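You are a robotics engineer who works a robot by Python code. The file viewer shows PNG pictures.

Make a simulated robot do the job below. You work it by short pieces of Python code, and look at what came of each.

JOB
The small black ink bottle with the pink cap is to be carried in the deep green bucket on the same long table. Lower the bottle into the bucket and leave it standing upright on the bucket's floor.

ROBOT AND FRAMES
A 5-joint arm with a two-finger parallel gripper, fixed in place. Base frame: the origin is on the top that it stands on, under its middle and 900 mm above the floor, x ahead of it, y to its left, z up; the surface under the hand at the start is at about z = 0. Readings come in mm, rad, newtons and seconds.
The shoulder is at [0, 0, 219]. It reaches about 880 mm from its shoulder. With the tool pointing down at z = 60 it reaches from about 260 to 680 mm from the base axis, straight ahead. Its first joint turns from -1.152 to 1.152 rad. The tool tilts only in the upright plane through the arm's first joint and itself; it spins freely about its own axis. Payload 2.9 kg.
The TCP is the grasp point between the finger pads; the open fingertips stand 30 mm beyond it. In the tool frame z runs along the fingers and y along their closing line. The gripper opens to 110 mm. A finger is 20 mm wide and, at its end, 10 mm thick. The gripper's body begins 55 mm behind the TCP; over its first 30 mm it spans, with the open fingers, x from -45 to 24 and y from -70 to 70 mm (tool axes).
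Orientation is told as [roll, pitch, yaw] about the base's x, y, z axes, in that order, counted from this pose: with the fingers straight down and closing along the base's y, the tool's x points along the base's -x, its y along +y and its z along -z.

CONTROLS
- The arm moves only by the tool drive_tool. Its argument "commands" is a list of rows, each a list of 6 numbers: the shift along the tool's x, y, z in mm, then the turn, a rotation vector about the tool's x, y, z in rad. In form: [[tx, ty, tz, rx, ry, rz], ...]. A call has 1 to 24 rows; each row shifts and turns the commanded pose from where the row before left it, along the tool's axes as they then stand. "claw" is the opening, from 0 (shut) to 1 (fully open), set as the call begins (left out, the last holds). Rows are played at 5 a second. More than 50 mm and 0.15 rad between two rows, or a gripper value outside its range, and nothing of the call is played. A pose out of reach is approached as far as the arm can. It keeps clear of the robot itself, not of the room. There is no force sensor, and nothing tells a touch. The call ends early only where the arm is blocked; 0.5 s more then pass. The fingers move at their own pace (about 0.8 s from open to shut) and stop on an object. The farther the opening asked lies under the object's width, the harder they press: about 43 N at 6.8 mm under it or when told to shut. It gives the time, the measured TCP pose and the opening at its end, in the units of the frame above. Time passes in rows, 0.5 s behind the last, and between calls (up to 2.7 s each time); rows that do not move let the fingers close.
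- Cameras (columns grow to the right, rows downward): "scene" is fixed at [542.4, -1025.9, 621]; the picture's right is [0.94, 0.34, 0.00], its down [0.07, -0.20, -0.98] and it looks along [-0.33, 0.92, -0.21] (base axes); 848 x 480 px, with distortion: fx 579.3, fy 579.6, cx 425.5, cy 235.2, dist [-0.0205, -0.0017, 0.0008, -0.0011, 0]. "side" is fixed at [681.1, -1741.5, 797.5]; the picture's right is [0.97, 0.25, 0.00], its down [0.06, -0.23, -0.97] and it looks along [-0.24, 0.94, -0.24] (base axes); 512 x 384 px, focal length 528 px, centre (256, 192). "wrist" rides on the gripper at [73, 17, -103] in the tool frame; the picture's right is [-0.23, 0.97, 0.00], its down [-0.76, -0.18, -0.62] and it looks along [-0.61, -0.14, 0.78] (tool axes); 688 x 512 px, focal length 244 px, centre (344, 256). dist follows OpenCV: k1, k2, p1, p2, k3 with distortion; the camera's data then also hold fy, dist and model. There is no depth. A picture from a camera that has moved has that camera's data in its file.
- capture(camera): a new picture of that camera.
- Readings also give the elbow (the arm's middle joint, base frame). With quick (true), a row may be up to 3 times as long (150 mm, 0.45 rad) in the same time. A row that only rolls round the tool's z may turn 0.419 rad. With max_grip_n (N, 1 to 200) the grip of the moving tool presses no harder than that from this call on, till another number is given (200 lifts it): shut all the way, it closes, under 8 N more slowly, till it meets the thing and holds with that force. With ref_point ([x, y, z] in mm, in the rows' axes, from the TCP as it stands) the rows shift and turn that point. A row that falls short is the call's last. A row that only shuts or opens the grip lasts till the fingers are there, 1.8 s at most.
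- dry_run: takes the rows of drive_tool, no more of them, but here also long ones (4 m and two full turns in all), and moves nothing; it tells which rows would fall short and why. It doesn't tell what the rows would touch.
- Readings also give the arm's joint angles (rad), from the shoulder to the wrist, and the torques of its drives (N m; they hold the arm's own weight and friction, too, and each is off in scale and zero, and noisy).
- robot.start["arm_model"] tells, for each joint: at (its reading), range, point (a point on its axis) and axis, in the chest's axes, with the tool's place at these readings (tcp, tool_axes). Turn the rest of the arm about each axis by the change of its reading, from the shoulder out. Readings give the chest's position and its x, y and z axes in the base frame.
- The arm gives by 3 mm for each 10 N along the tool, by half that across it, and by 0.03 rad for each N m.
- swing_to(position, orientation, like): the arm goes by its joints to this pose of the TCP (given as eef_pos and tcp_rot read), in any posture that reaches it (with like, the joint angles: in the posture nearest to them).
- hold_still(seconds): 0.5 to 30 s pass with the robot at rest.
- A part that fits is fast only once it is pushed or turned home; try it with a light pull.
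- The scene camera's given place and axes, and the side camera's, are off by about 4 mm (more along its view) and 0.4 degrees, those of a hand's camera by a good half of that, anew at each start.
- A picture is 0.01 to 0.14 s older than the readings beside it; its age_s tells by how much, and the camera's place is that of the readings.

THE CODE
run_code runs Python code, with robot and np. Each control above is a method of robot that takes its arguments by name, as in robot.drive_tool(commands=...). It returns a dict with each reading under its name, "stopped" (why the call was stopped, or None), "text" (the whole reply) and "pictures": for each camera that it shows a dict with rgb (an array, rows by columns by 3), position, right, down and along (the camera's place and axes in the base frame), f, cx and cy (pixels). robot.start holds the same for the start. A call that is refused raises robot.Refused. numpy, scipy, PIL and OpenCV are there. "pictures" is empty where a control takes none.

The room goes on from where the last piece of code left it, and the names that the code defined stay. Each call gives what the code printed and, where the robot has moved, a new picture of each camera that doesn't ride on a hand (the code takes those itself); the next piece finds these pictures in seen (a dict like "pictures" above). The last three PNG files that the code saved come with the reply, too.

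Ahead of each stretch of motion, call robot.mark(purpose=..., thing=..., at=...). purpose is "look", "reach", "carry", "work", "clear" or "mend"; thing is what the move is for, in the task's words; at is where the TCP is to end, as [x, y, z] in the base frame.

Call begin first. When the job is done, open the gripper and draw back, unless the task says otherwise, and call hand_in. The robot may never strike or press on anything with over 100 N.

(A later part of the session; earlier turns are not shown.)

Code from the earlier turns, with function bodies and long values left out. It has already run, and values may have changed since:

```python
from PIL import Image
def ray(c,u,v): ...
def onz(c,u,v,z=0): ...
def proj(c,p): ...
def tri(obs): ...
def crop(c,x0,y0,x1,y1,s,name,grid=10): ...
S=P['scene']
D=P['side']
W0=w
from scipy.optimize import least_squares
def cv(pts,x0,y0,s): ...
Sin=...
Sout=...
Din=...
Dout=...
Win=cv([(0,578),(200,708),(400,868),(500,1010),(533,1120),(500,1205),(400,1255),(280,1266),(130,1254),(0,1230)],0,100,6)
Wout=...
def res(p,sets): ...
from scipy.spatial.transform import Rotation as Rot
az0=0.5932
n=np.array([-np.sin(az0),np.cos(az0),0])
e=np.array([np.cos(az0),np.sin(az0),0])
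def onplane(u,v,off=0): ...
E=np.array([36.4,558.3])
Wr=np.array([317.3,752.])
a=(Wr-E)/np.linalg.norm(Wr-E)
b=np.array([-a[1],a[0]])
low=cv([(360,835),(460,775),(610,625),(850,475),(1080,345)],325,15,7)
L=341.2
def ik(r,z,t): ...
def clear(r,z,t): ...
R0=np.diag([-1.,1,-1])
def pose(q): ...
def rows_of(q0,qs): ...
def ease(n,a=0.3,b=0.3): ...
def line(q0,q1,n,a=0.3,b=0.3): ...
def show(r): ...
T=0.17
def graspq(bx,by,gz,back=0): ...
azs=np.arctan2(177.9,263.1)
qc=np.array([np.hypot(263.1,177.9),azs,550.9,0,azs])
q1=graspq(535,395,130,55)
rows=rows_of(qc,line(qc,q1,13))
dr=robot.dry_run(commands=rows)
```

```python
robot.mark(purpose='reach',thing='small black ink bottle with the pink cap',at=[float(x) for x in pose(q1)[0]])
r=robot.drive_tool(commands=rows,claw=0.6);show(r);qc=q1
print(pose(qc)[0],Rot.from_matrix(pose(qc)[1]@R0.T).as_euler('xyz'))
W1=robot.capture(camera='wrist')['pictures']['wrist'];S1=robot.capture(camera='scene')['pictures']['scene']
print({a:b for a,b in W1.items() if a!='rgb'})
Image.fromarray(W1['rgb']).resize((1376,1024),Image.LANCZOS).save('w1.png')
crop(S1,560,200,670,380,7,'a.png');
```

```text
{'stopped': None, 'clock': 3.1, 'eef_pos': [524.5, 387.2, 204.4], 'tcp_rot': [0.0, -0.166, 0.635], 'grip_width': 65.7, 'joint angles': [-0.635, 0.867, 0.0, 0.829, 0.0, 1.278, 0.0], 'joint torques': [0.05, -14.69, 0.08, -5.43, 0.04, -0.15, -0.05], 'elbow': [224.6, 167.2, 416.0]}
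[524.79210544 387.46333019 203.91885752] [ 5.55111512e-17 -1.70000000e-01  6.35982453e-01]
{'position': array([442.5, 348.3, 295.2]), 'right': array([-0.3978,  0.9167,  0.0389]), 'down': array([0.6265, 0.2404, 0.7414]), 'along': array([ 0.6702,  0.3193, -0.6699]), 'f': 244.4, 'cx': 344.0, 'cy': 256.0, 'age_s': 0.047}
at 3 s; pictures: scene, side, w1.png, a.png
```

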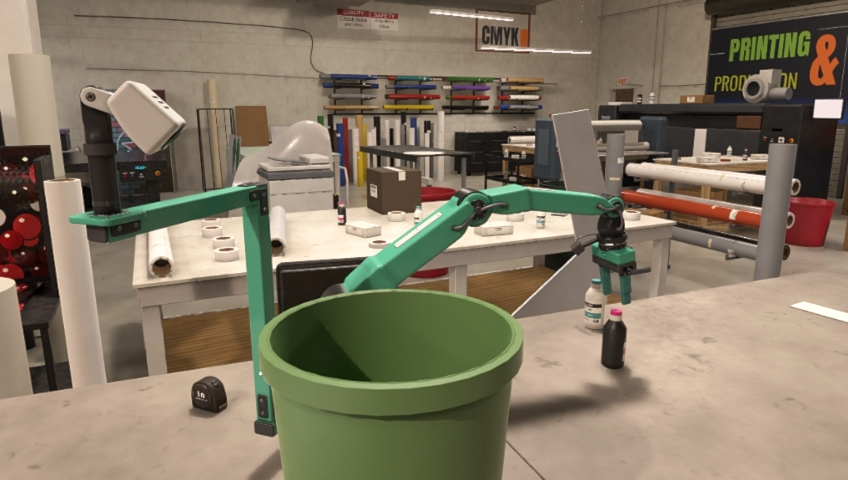

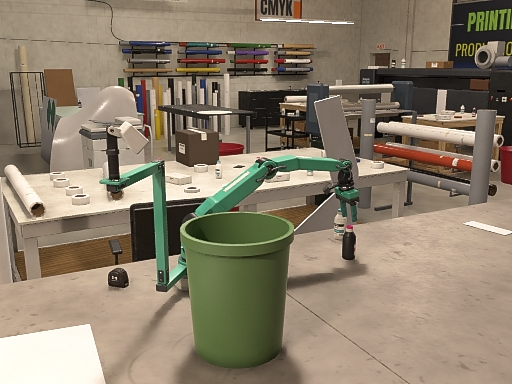

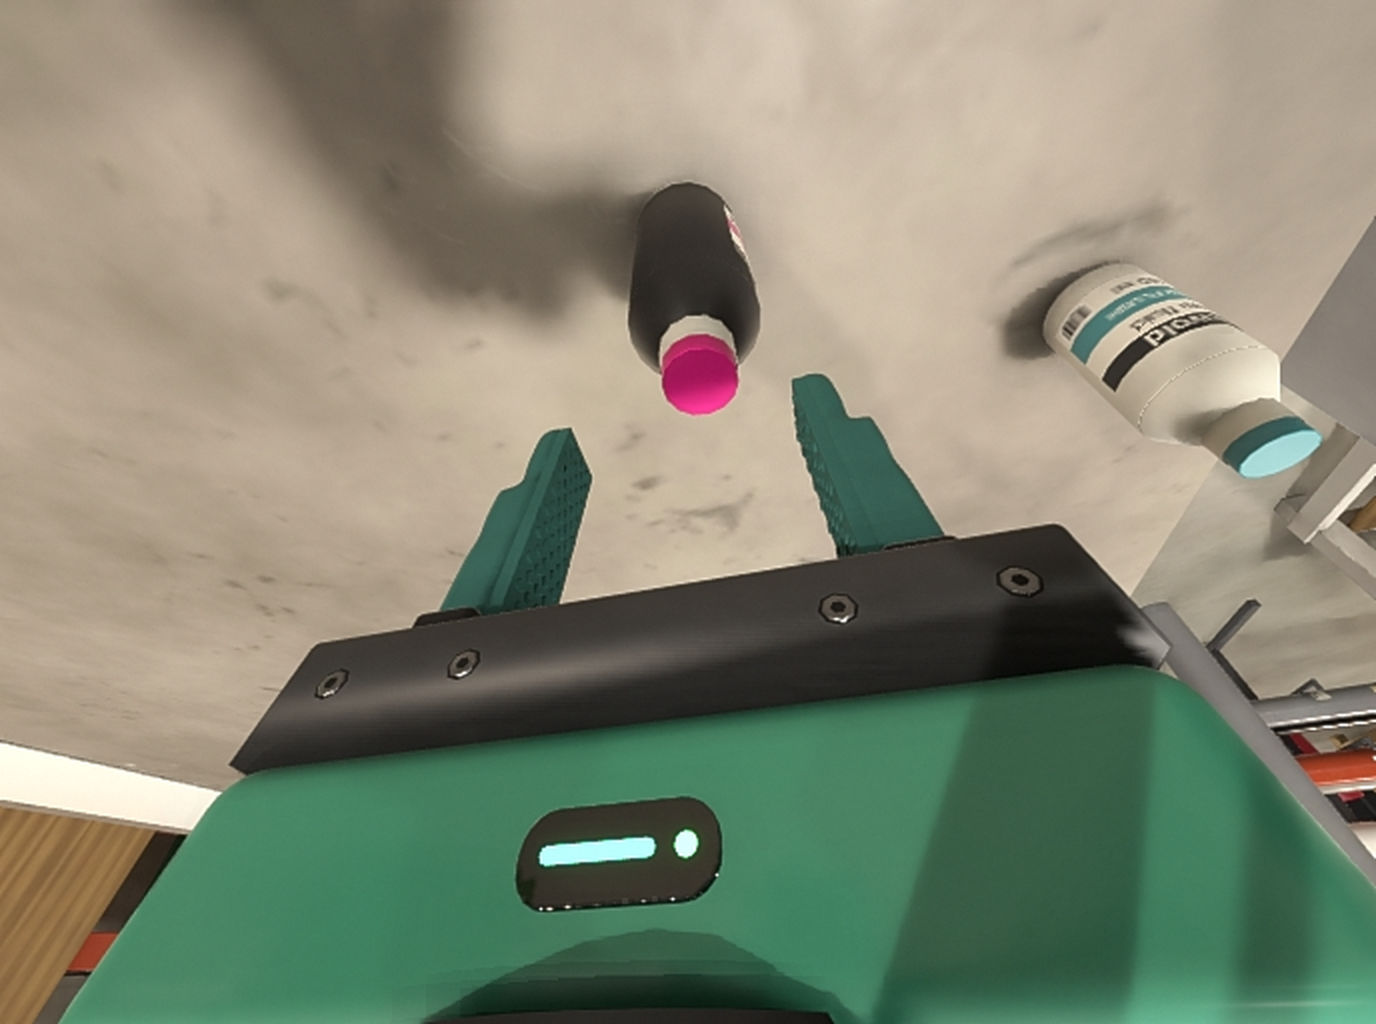

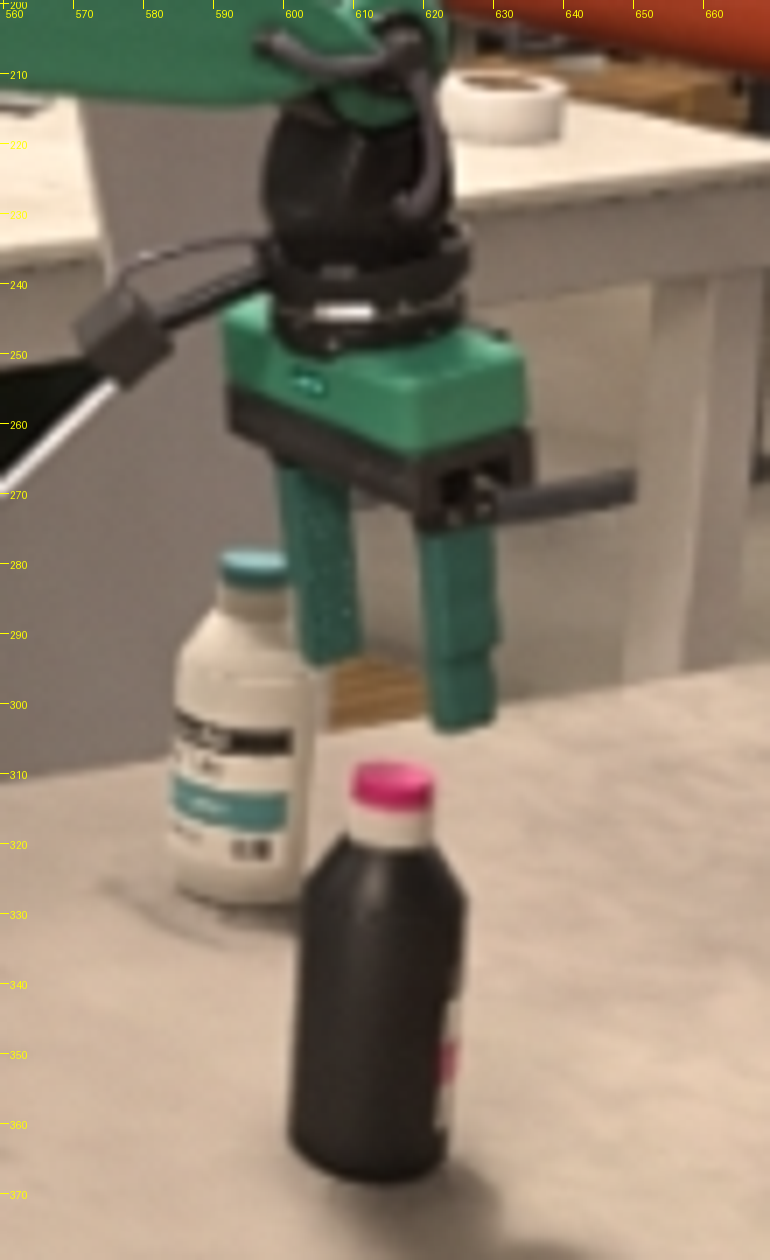

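```python
crop(W1,260,80,430,260,7,'a.png')
p1=np.array(r['eef_pos']);R1=Rot.from_euler('xyz',r['tcp_rot']).as_matrix()@R0
hw=65.7/2
for sy in (-1,1):
    print('W',proj(W1,[p1+R1@[sx*10,sy*hw,30] for sx in (1,-1)]).round(1).tolist())
    print('S',proj(S1,[p1+R1@[sx*10,sy*(hw+k),30] for sx in (1,-1) for k in (0,10)]).round(1).tolist())
for z in (134,138,142): print(z,onz(W1,349.7,190.3,z))
print(tri([(W1,349.7,190.3),(S1,615.6+2,310.1+2.5)]))
```

```text
W [[287.4, 211.9], [298.4, 238.1]]
S [[620.4, 304.9], [623.0, 306.2], [627.6, 302.8], [630.2, 304.1]]
W [[394.6, 188.8], [397.8, 218.4]]
S [[604.5, 296.6], [602.2, 295.4], [611.4, 294.6], [609.1, 293.4]]
134 [533.93403114 399.54980648 134.        ]
138 [531.66519662 398.27809913 138.        ]
142 [529.3963621  397.00639177 142.        ]
[533.31546588 398.71284088 138.55424434]
at 3 s; pictures: a.png
```

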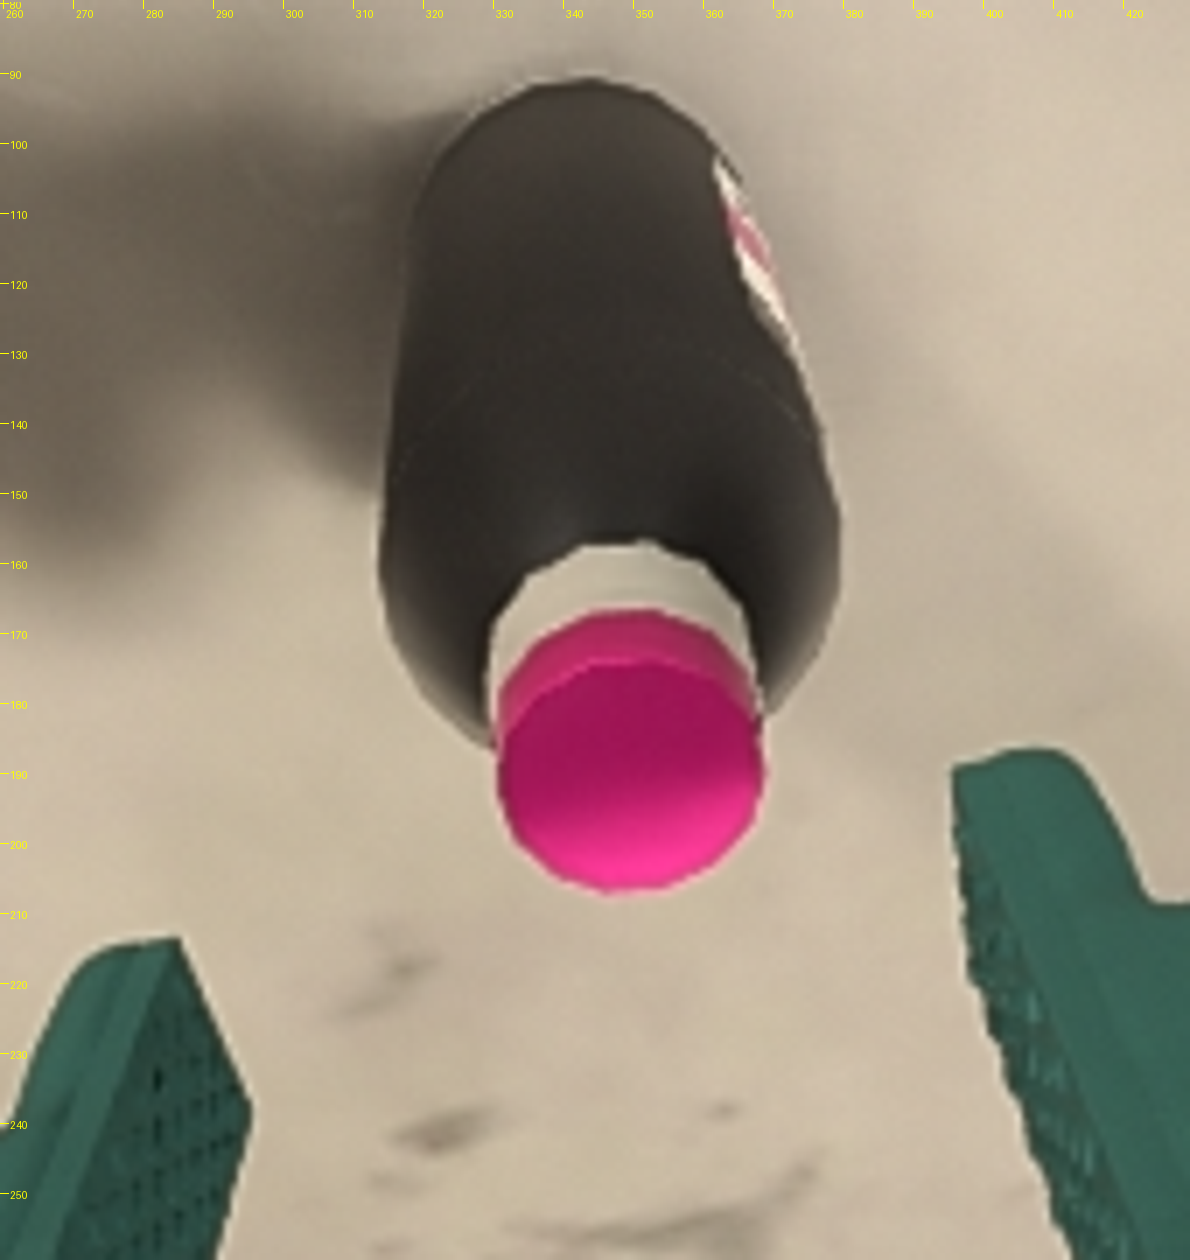

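```python
foot=cv([(425,185),(460,130),(520,92),(590,78),(655,95),(705,135)],260,80,7)
cap=cv([(498,775),(520,712),(570,672),(635,660),(700,675),(750,720),(766,770),(745,835),(690,880),(625,893),(555,872),(512,830)],260,80,7)
nk=cv([(492,625),(527,577),(585,546),(648,540),(705,563),(742,607)],260,80,7)
f=least_squares(lambda p:res([p[0],p[1],0,p[2]],[(W1,foot,3)]),[533,398,28],diff_step=1e-4);print(f.x,np.std(f.fun))
for z in (137,140,143):
    f=least_squares(lambda p:res([p[0],p[1],z,p[2]],[(W1,cap,3)]),[533,398,14],diff_step=1e-4);print(z,f.x,np.std(f.fun))
f=least_squares(lambda p:res([531,398,p[0],p[1]],[(W1,nk,3)]),[118,14],diff_step=1e-4);print(f.x,np.std(f.fun))
print(tri([(W1,349.7,190.3),(S1,615.7,310.1+1.6)]))
```

```text
[530.54703446 397.18571434  27.5710506 ] 0.12770626813524372
137 [533.01061231 398.9572505   14.31196931] 0.2053447992374928
140 [531.29481238 397.99686138  14.04066829] 0.2053447368730672
143 [529.57828435 397.03634356  13.76923531] 0.20534448520792023
[117.88438246  15.32010802] 0.20972252257091656
[529.93064906 397.21844733 141.68085256]
at 3 s; pictures: none, as the robot has not moved
```

```python
q2=graspq(530.7,397.6,130)
robot.mark(purpose='reach',thing='small black ink bottle with the pink cap',at=[float(x) for x in pose(q2)[0]])
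r=robot.drive_tool(commands=rows_of(qc,line(qc,q2,4,0.3,0.5)));show(r);qc=q2
if r['stopped'] is None:
    r=robot.drive_tool(commands=[[0,0,0,0,0,0]],claw=0.0);show(r)
rg=r
W2=robot.capture(camera='wrist')['pictures']['wrist'];S2=robot.capture(camera='scene')['pictures']['scene']
crop(W2,240,80,450,300,5,'w2.png')
crop(S2,570,240,660,380,8,'a.png');
```

```text
{'stopped': None, 'clock': 4.4, 'eef_pos': [528.0, 394.6, 150.1], 'tcp_rot': [0.0, -0.168, 0.643], 'grip_width': 65.7, 'joint angles': [-0.642, 0.923, 0.0, 0.885, 0.0, 1.164, -0.002], 'joint torques': [-0.12, -15.16, -0.05, -4.86, 0.04, -0.15, 0.01], 'elbow': [229.2, 173.1, 400.4]}
{'stopped': None, 'clock': 5.5, 'eef_pos': [528.5, 395.0, 152.8], 'tcp_rot': [-0.001, -0.175, 0.645], 'grip_width': 22.5, 'joint angles': [-0.642, 0.918, 0.0, 0.888, 0.0, 1.162, -0.002], 'joint torques': [0.35, -10.87, 0.07, -3.03, 0.03, -0.05, -0.03], 'elbow': [228.3, 172.9, 402.4]}
at 6 s; pictures: scene, side, w2.png, a.png
```

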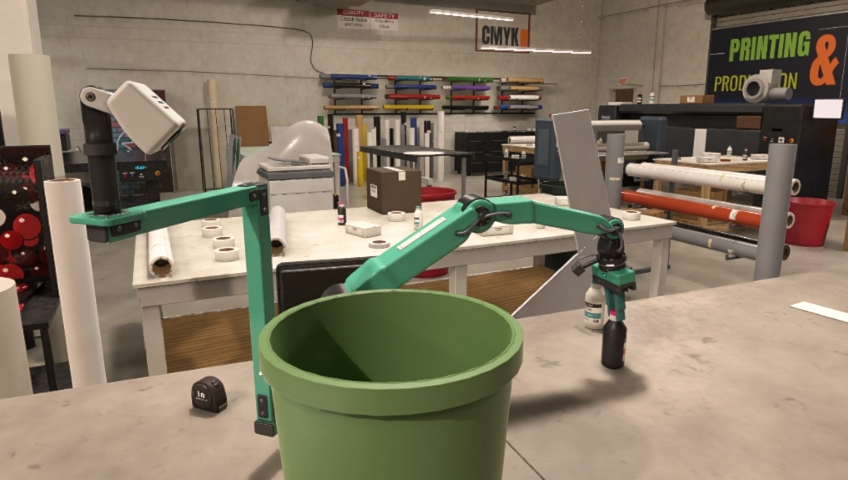

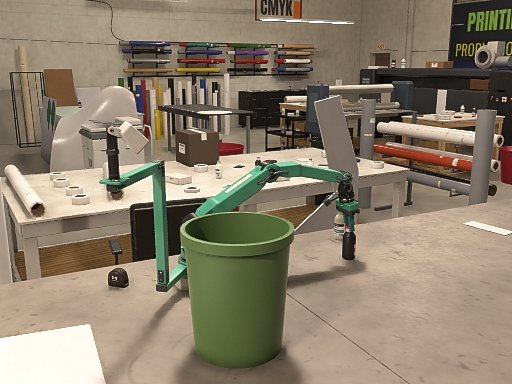

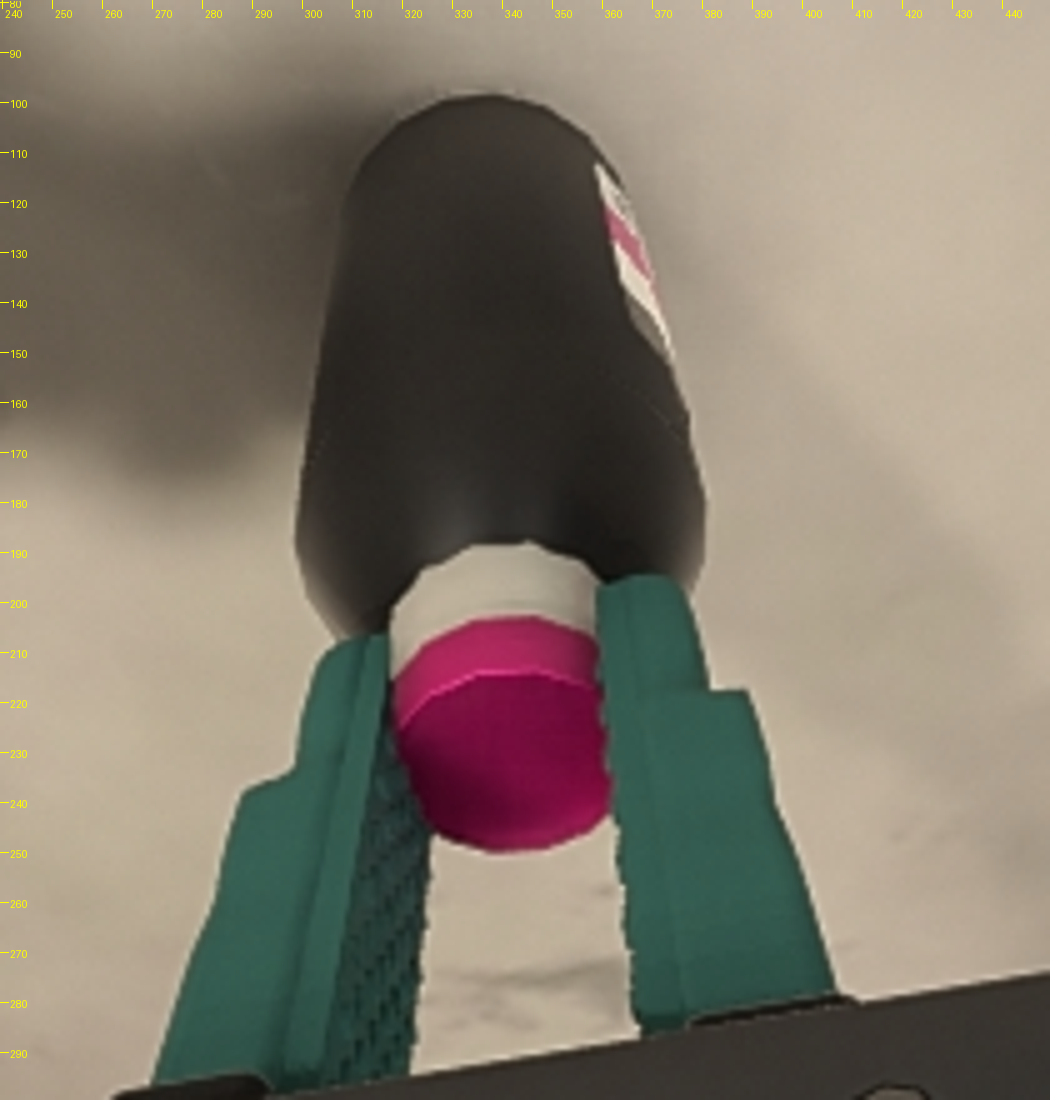

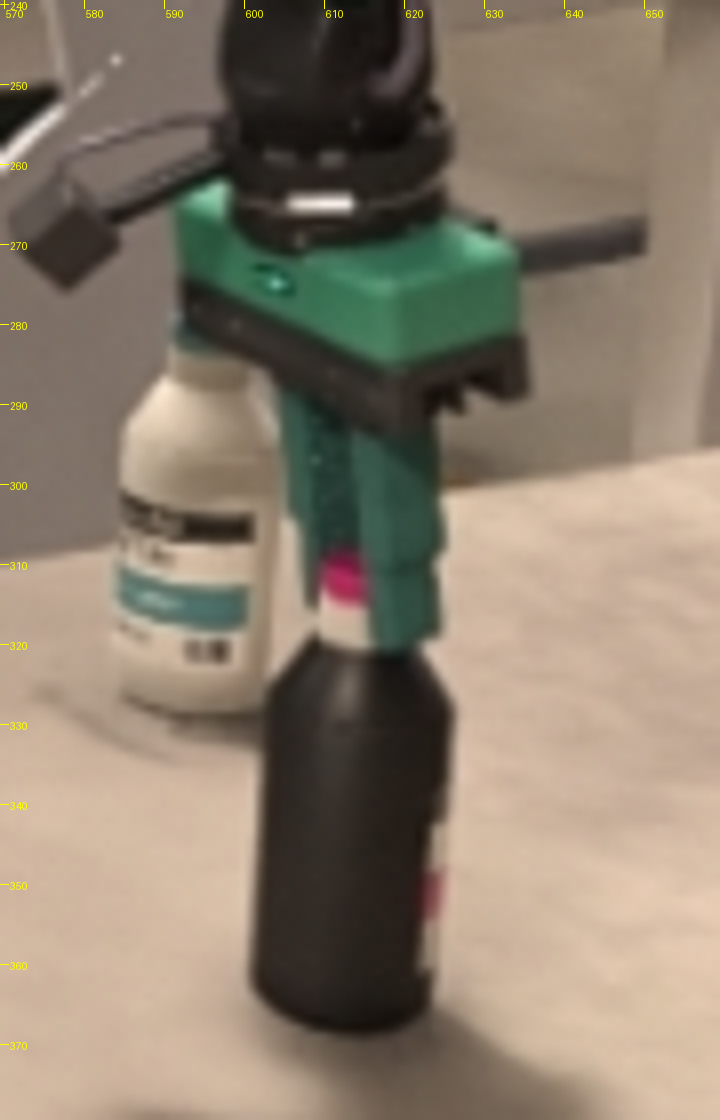

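```python
q3=qc+np.array([-8,0,60,0,0])
robot.mark(purpose='carry',thing='small black ink bottle with the pink cap',at=[float(x) for x in pose(q3)[0]])
r=robot.drive_tool(commands=rows_of(qc,line(qc,q3,4,0.5,0.3)));show(r);qc=q3;r3=r
W3=robot.capture(camera='wrist')['pictures']['wrist'];S3=robot.capture(camera='scene')['pictures']['scene']
crop(W3,240,80,450,300,5,'w2.png')
crop(S3,570,220,660,380,8,'a.png');
```

```text
{'stopped': None, 'clock': 6.9, 'eef_pos': [522.8, 389.0, 210.4], 'tcp_rot': [0.0, -0.17, 0.644], 'grip_width': 22.5, 'joint angles': [-0.642, 0.859, 0.0, 0.829, 0.0, 1.283, -0.002], 'joint torques': [-0.24, -16.39, 0.05, -6.37, 0.03, -0.1, 0.01], 'elbow': [221.2, 165.8, 420.9]}
at 7 s; pictures: scene, side, w2.png, a.png
```

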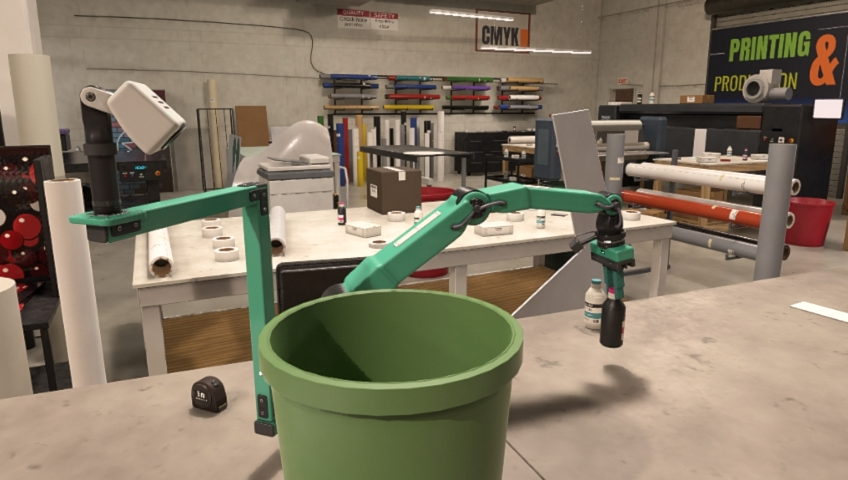

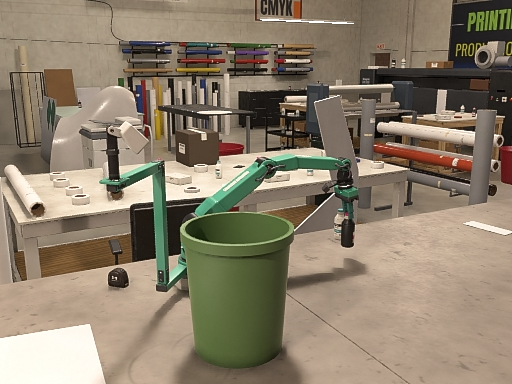

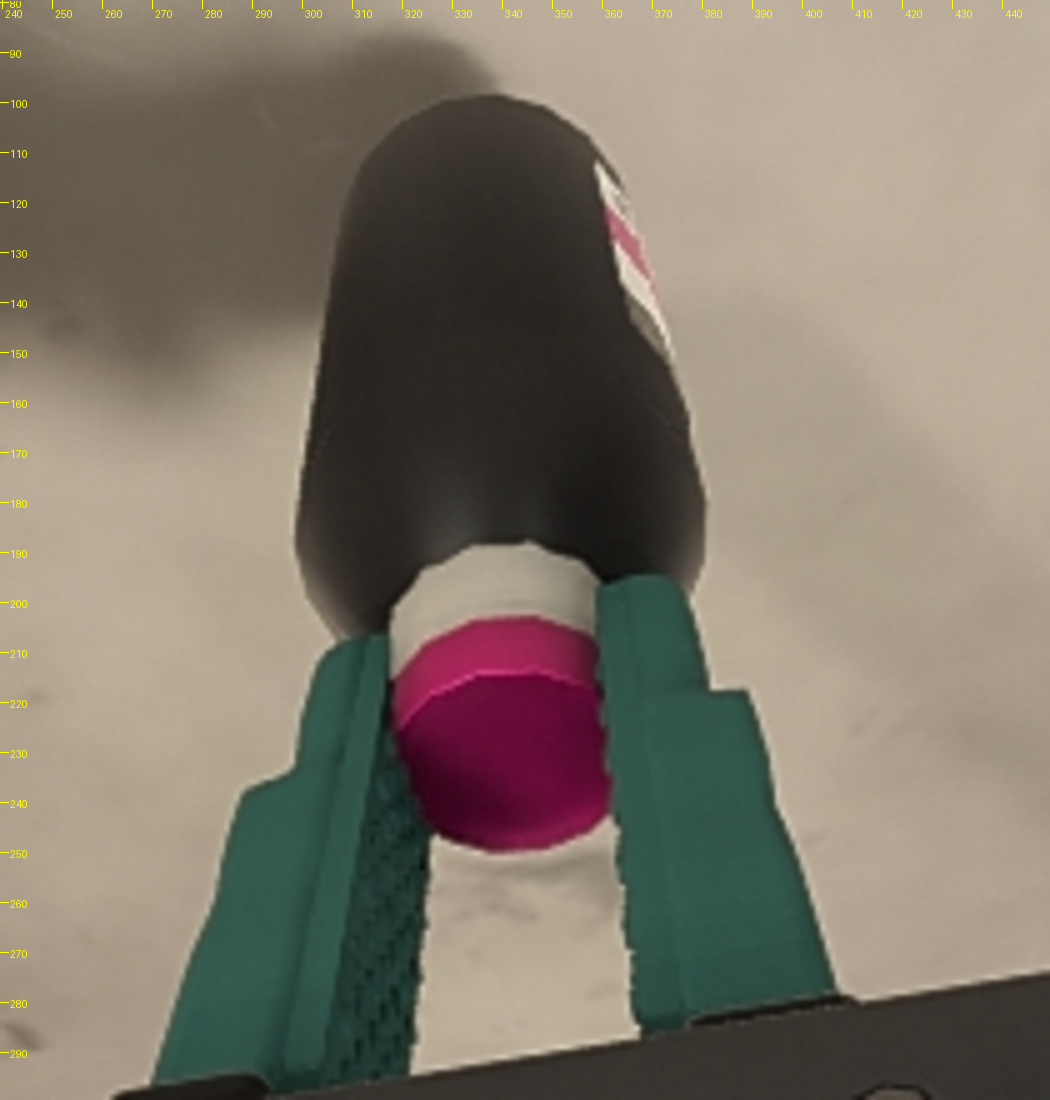

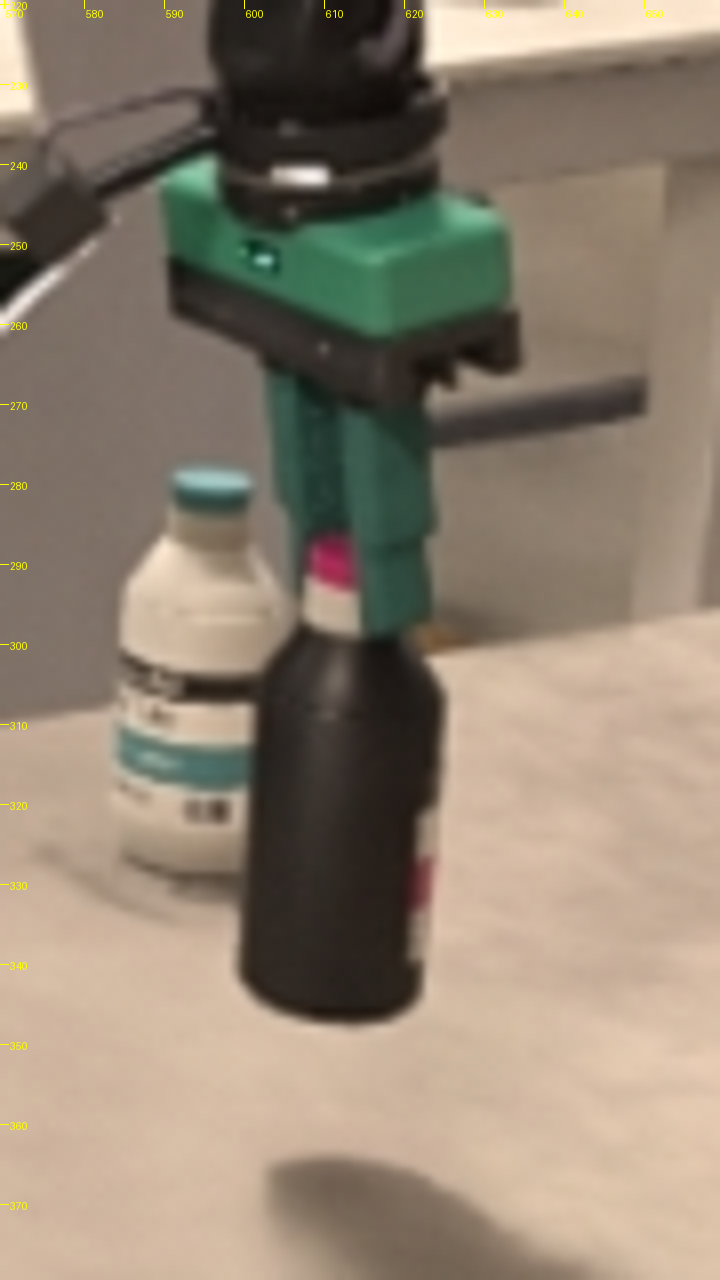

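```python
B=np.array([276.6,-401.3]);azB=np.arctan2(B[1],B[0]);rB=np.linalg.norm(B)
q4=np.array([452,azB,548,T,0])
def bez(C,n,a,b):
    from math import comb
    C=np.array(C,float);m=len(C)-1;t=np.linspace(0,1,2001)[:,None]
    X=sum(comb(m,i)*t**i*(1-t)**(m-i)*C[i] for i in range(m+1))
    s=np.r_[0,np.cumsum(np.linalg.norm(np.diff(X,axis=0),axis=1))]
    u=ease(n,a,b)*s[-1]
    Y=np.stack([np.interp(u,s,X[:,k]) for k in range(3)],1)
    return [np.array([np.hypot(y[0],y[1]),np.arctan2(y[1],y[0]),y[2],T,0]) for y in Y],s[-1]
p0=pose(qc)[0];p4=pose(q4)[0]
qs,Ln=bez([p0,p0+[-60,-110,210],[400,40,580],[345,-170,548],p4],24,0.16,0.22)
rows=rows_of(qc,qs)
mx=max(np.linalg.norm(x[:3]) for x in rows);mr=max(np.linalg.norm(x[3:]) for x in rows)
print(Ln,mx,mr)
gap=[]
for q in qs:
    p=pose(q)[0];d=np.linalg.norm(p[:2]-B);k=ik(q[0],q[2],T)
    gap.append(max(d-160-32,p[2]-153-360))
    print(q[:3].round(2),round(d),round(p[2]-153-360),None if k is None else (round(k[2]),round(k[3],2)))
dr=robot.dry_run(commands=rows);print(dr['text'],min(gap))
if 'every row is in reach' in dr['text'] and mx<50 and mr<0.15 and min(gap)>28:
    robot.mark(purpose='carry',thing='small black ink bottle with the pink cap',at=[float(x) for x in p4])
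    r=robot.drive_tool(commands=rows);show(r);qc=q4;r4=r
    W4=robot.capture(camera='wrist')['pictures']['wrist']
    Image.fromarray(W4['rgb']).resize((1376,1024),Image.LANCZOS).save('w4.png')
```

```text
927.6439173320576 44.84140988967226 0.12012809273577318
[6.4749e+02 6.4000e-01 2.1745e+02] 824 -296 (644, np.float64(1.29))
[6.3509e+02 6.3000e-01 2.3901e+02] 811 -274 (639, np.float64(1.31))
[6.1588e+02 6.1000e-01 2.6993e+02] 789 -243 (633, np.float64(1.34))
[5.9255e+02 5.9000e-01 3.0420e+02] 761 -209 (626, np.float64(1.38))
[5.6797e+02 5.6000e-01 3.3715e+02] 731 -176 (621, np.float64(1.42))
[5.4285e+02 5.2000e-01 3.6807e+02] 699 -145 (616, np.float64(1.47))
[5.1756e+02 4.8000e-01 3.9686e+02] 664 -116 (613, np.float64(1.52))
[4.9251e+02 4.2000e-01 4.2337e+02] 628 -90 (610, np.float64(1.57))
[4.6817e+02 3.6000e-01 4.4750e+02] 590 -66 (609, np.float64(1.62))
[4.4511e+02 2.9000e-01 4.6911e+02] 551 -44 (608, np.float64(1.67))
[4.2394e+02 2.1000e-01 4.8812e+02] 511 -25 (609, np.float64(1.72))
[4.0535e+02 1.2000e-01 5.0443e+02] 469 -9 (610, np.float64(1.77))
[3.9006e+02 2.0000e-02 5.1803e+02] 426 5 (611, np.float64(1.8))
[ 3.7873e+02 -9.0000e-02  5.2895e+02] 383 16 (614, np.float64(1.84))
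[ 3.7189e+02 -2.0000e-01  5.3728e+02] 339 24 (617, np.float64(1.87))
[ 3.699e+02 -3.200e-01  5.432e+02] 294 30 (621, np.float64(1.89))
[ 3.7284e+02 -4.4000e-01  5.4697e+02] 250 34 (626, np.float64(1.9))
[380.53  -0.56 548.92] 205 36 (632, np.float64(1.92))
[392.61  -0.67 549.48] 161 36 (639, np.float64(1.93))
[408.04  -0.77 549.15] 118 36 (647, np.float64(1.95))
[424.4   -0.86 548.55] 81 36 (656, np.float64(1.97))
[438.76  -0.92 548.14] 54 35 (665, np.float64(2.0))
[448.54  -0.95 548.01] 39 35 (671, np.float64(2.03))
[452.    -0.97 548.  ] 35 35 (673, np.float64(2.05))
every row is in reach 35.0
{'stopped': None, 'clock': 12.2, 'eef_pos': [256.2, -371.4, 548.9], 'tcp_rot': [0.0, -0.171, -0.965], 'grip_width': 22.5, 'joint angles': [0.967, 0.417, 0.0, 0.504, 0.0, 2.051, 0.0], 'joint torques': [0.29, -10.56, 0.02, -4.68, 0.04, -0.19, -0.06], 'elbow': [94.2, -133.6, 516.9]}
at 12 s; pictures: scene, side, w4.png
```

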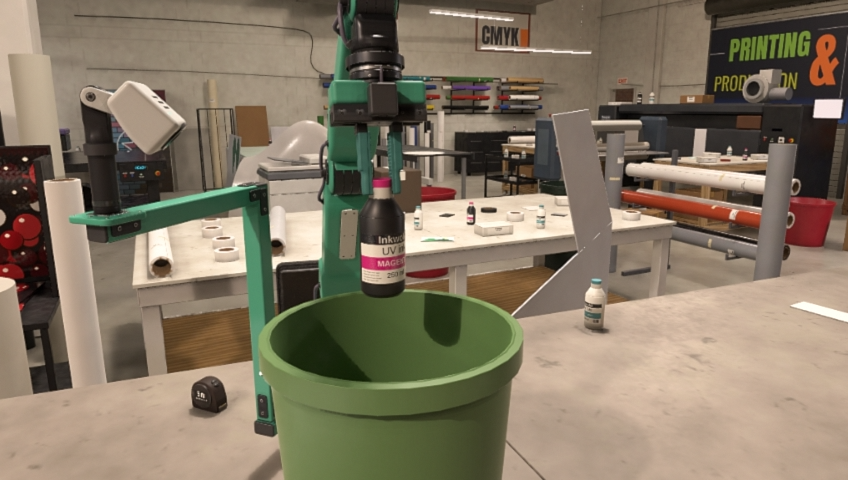

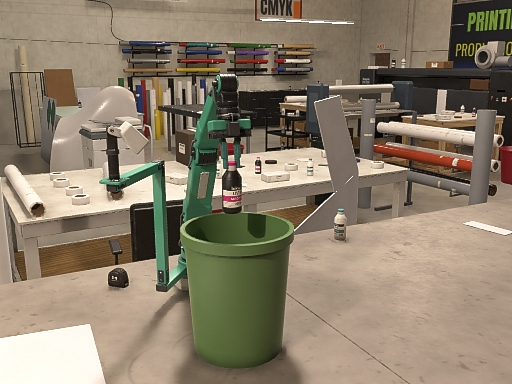

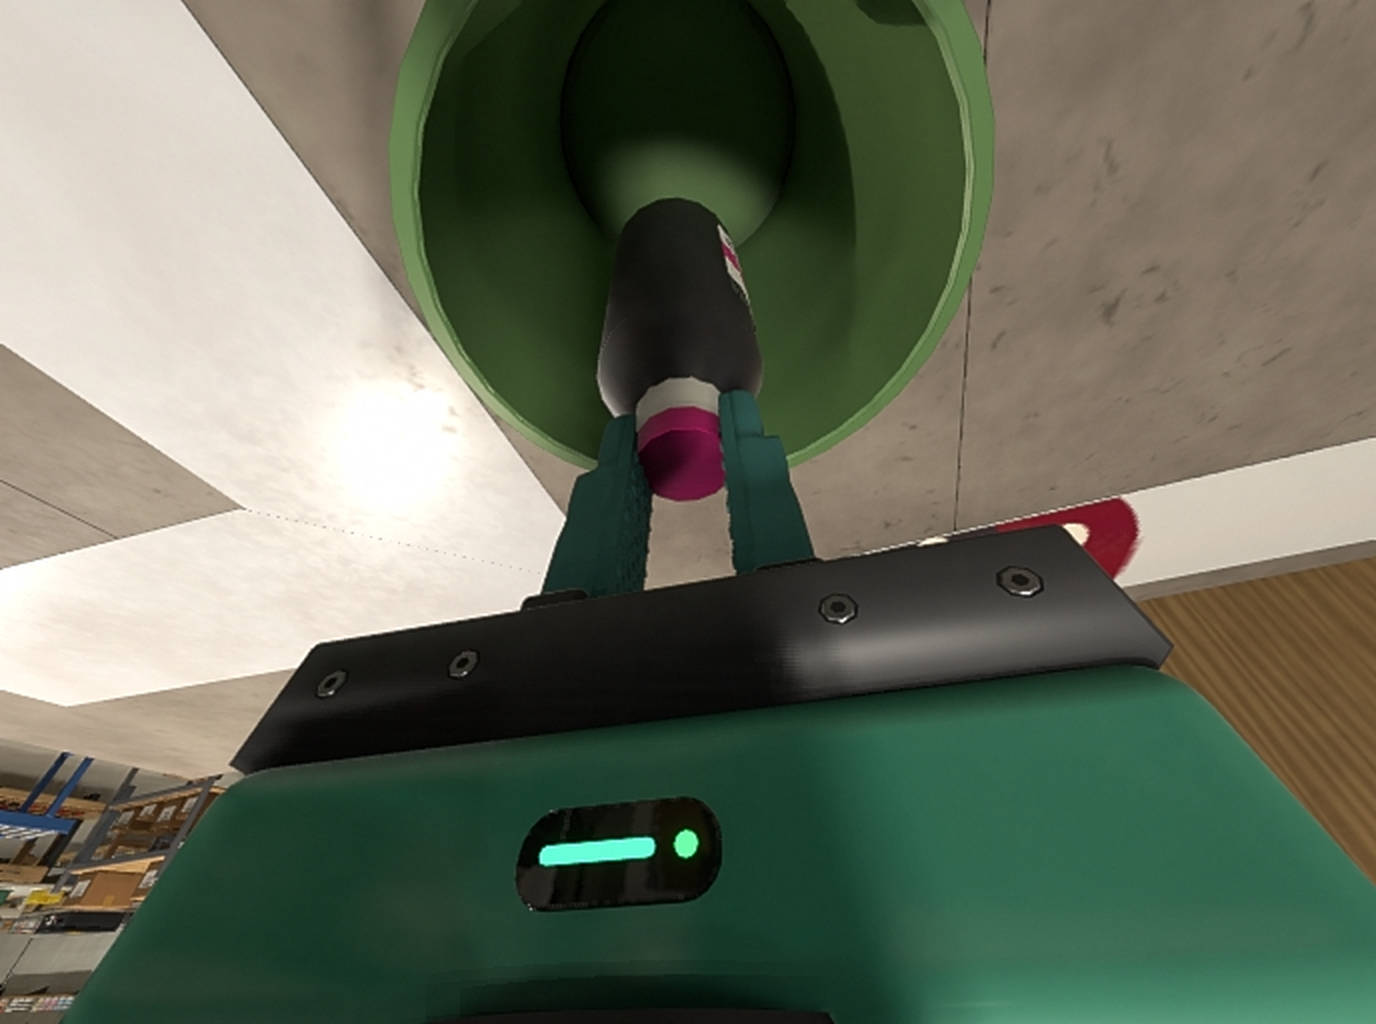

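```python
def gam(c,g=0.5):
    c2=dict(c);c2['rgb']=(255*(c['rgb']/255.)**g).astype(np.uint8);return c2
crop(gam(W4,0.55),180,0,510,250,5,'a.png')
W4in=cv([(418,180),(426,100),(445,35),(432,262),(470,345),(530,415),(585,453),(800,450),(870,395),(935,300),(966,200),(955,90),(930,20)],0,0,2)
f=least_squares(res,[277,-401,359,146,160],args=([(S,Sin,3),(S,Sout,4),(D,Din,3),(D,Dout,4),(W0,Win,3),(W0,Wout,4),(W4,W4in,3)],),diff_step=1e-4);print(f.x.round(1),np.std(f.fun))
f=least_squares(lambda p:res([p[0],p[1],359,p[2]],[(W4,W4in,3)]),[277,-401,146],diff_step=1e-4);print(f.x,np.std(f.fun))
```

```text
[ 276.9 -399.3  358.7  145.5  159.8] 1.5301060866527467
[ 276.58164743 -394.07703845  143.41925641] 1.2776595544710878
at 12 s; pictures: a.png
```

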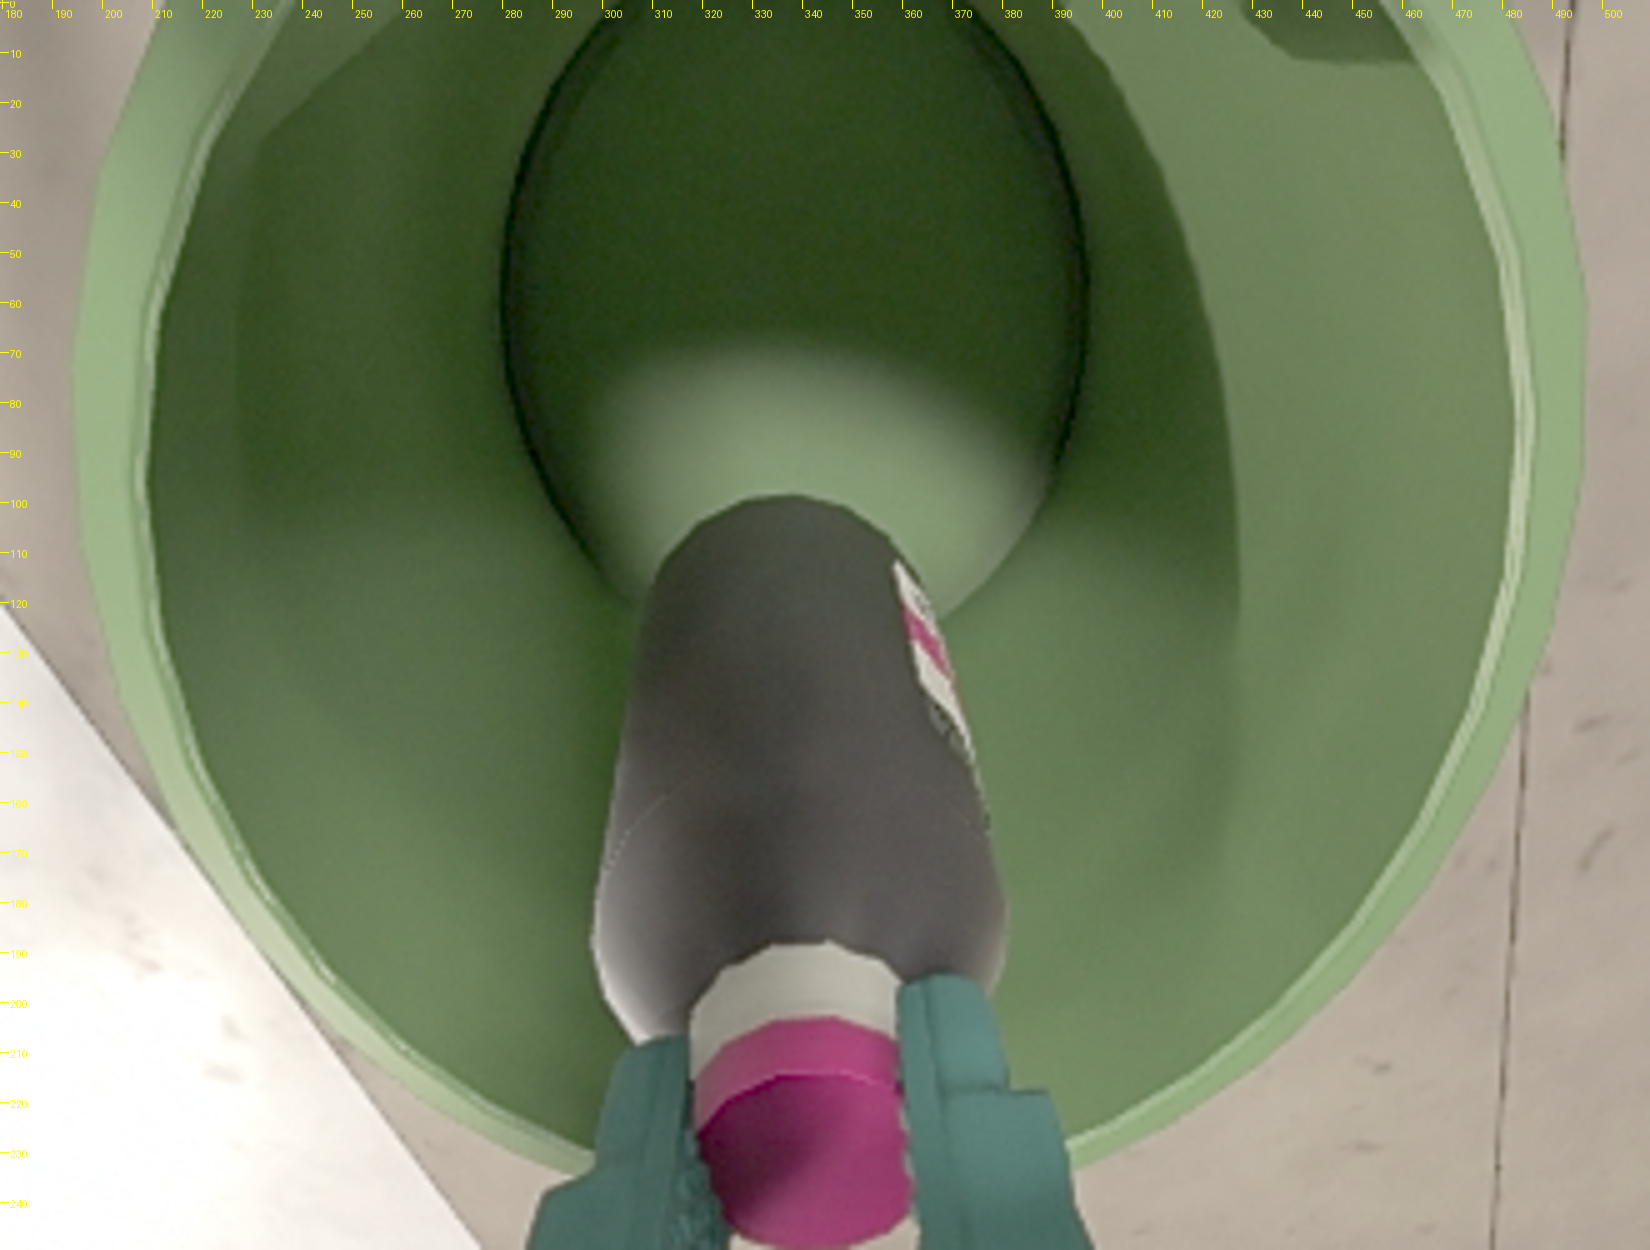

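```python
W4in=cv([(292,5),(210,160),(160,330),(149,490),(163,630),(205,750),(268,895),(400,1035),(520,1120),(1130,1108),(1260,1010),(1370,880),(1462,710),(1513,500),(1502,280),(1440,100),(1385,8)],180,0,5)
W4out=cv([(165,5),(102,180),(75,350),(80,520),(115,690),(180,840),(260,960),(360,1060),(480,1135),(1200,1108),(1330,1005),(1440,875),(1528,700),(1578,510),(1588,310),(1560,130),(1515,5)],180,0,5)
W4f=cv([(595,10),(535,115),(505,230),(503,340),(530,455),(595,565),(950,610),(1030,520),(1075,410),(1088,290),(1070,170),(1020,60),(980,8)],180,0,5)
f=least_squares(res,[277,-401,359,146,160],args=([(W0,Win,3),(W0,Wout,4),(W4,W4in,3),(W4,W4out,4)],),diff_step=1e-4);print(f.x.round(1),np.std(f.fun))
f=least_squares(res,[277,-401,359,146,160],args=([(S,Sin,3),(S,Sout,4),(D,Din,3),(D,Dout,4),(W0,Win,3),(W0,Wout,4),(W4,W4in,3),(W4,W4out,4)],),diff_step=1e-4);print(f.x.round(1),np.std(f.fun))
for z in (0,10,20,30):
    f=least_squares(lambda p:res([p[0],p[1],z,p[2]],[(W4,W4f,3)]),[277,-401,120],diff_step=1e-4);print(z,f.x,np.std(f.fun))
```

```text
[ 278.1 -397.2  361.   143.6  157. ] 0.6823701999401892
[ 278.4 -399.9  358.9  145.5  159. ] 1.2920434443054674
0 [ 277.8382631  -397.51355051  123.5747961 ] 0.36867889696292444
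10 [ 276.89068833 -395.78780547  121.64033247] 0.3686012404545398
20 [ 275.98046277 -394.05890562  119.69878205] 0.36869179821582687
30 [ 275.06204341 -392.33831486  117.76599519] 0.3686916597960921
at 12 s; pictures: none, as the robot has not moved
```

```python
azP=np.arctan2(-398.5,278)
def P3(r_,z_,az=azP): return np.array([r_*np.cos(az),r_*np.sin(az),z_])
qs,Ln=bez([pose(qc)[0],P3(495,470),P3(510,400),P3(510,186)],13,0.25,0.4)
rows=rows_of(qc,qs)
for q in qs: print(q[:3].round(2),clear(q[0],q[2],T))
dr=robot.dry_run(commands=rows);print(dr['text'],max(np.linalg.norm(x[:3]) for x in rows))
if 'every row is in reach' in dr['text']:
    robot.mark(purpose='carry',thing='small black ink bottle with the pink cap',at=[float(x) for x in pose(qs[-1])[0]])
    r=robot.drive_tool(commands=rows);show(r);qc=qs[-1];r5=r
    W5=robot.capture(camera='wrist')['pictures']['wrist']
    Image.fromarray(gam(W5,0.6)['rgb']).resize((1376,1024),Image.LANCZOS).save('w5.png')
```

```text
[456.21  -0.97 540.22] (40, 242, 669, np.float64(2.01))
[467.1   -0.97 518.25] (69, 246, 659, np.float64(1.91))
[480.06  -0.96 486.19] (104, 243, 645, np.float64(1.79))
[490.55  -0.96 450.38] (138, 233, 627, np.float64(1.66))
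[497.83  -0.96 413.74] (168, 218, 608, np.float64(1.55))
[502.71  -0.96 376.71] (193, 199, 588, np.float64(1.43))
[505.9   -0.96 339.48] (213, 176, 569, np.float64(1.33))
[507.94  -0.96 302.19] (226, 152, 551, np.float64(1.22))
[509.13  -0.96 265.82] (234, 127, 535, np.float64(1.12))
[509.72  -0.96 233.4 ] (236, 105, 521, np.float64(1.03))
[509.94  -0.96 207.89] (234, 88, 511, np.float64(0.97))
[510.    -0.96 191.6 ] (231, 77, 506, np.float64(0.92))
[510.    -0.96 186.  ] (230, 74, 504, np.float64(0.91))
every row is in reach 37.358544613561214
{'stopped': None, 'clock': 15.2, 'eef_pos': [293.1, -418.5, 185.8], 'tcp_rot': [0.001, -0.171, -0.965], 'grip_width': 22.5, 'joint angles': [0.962, 0.412, 0.0, 1.649, 0.0, 0.911, 0.005], 'joint torques': [0.02, -11.78, 0.05, -6.06, 0.03, -0.17, -0.04], 'elbow': [93.4, -135.0, 518.4]}
at 15 s; pictures: scene, side, w5.png
```

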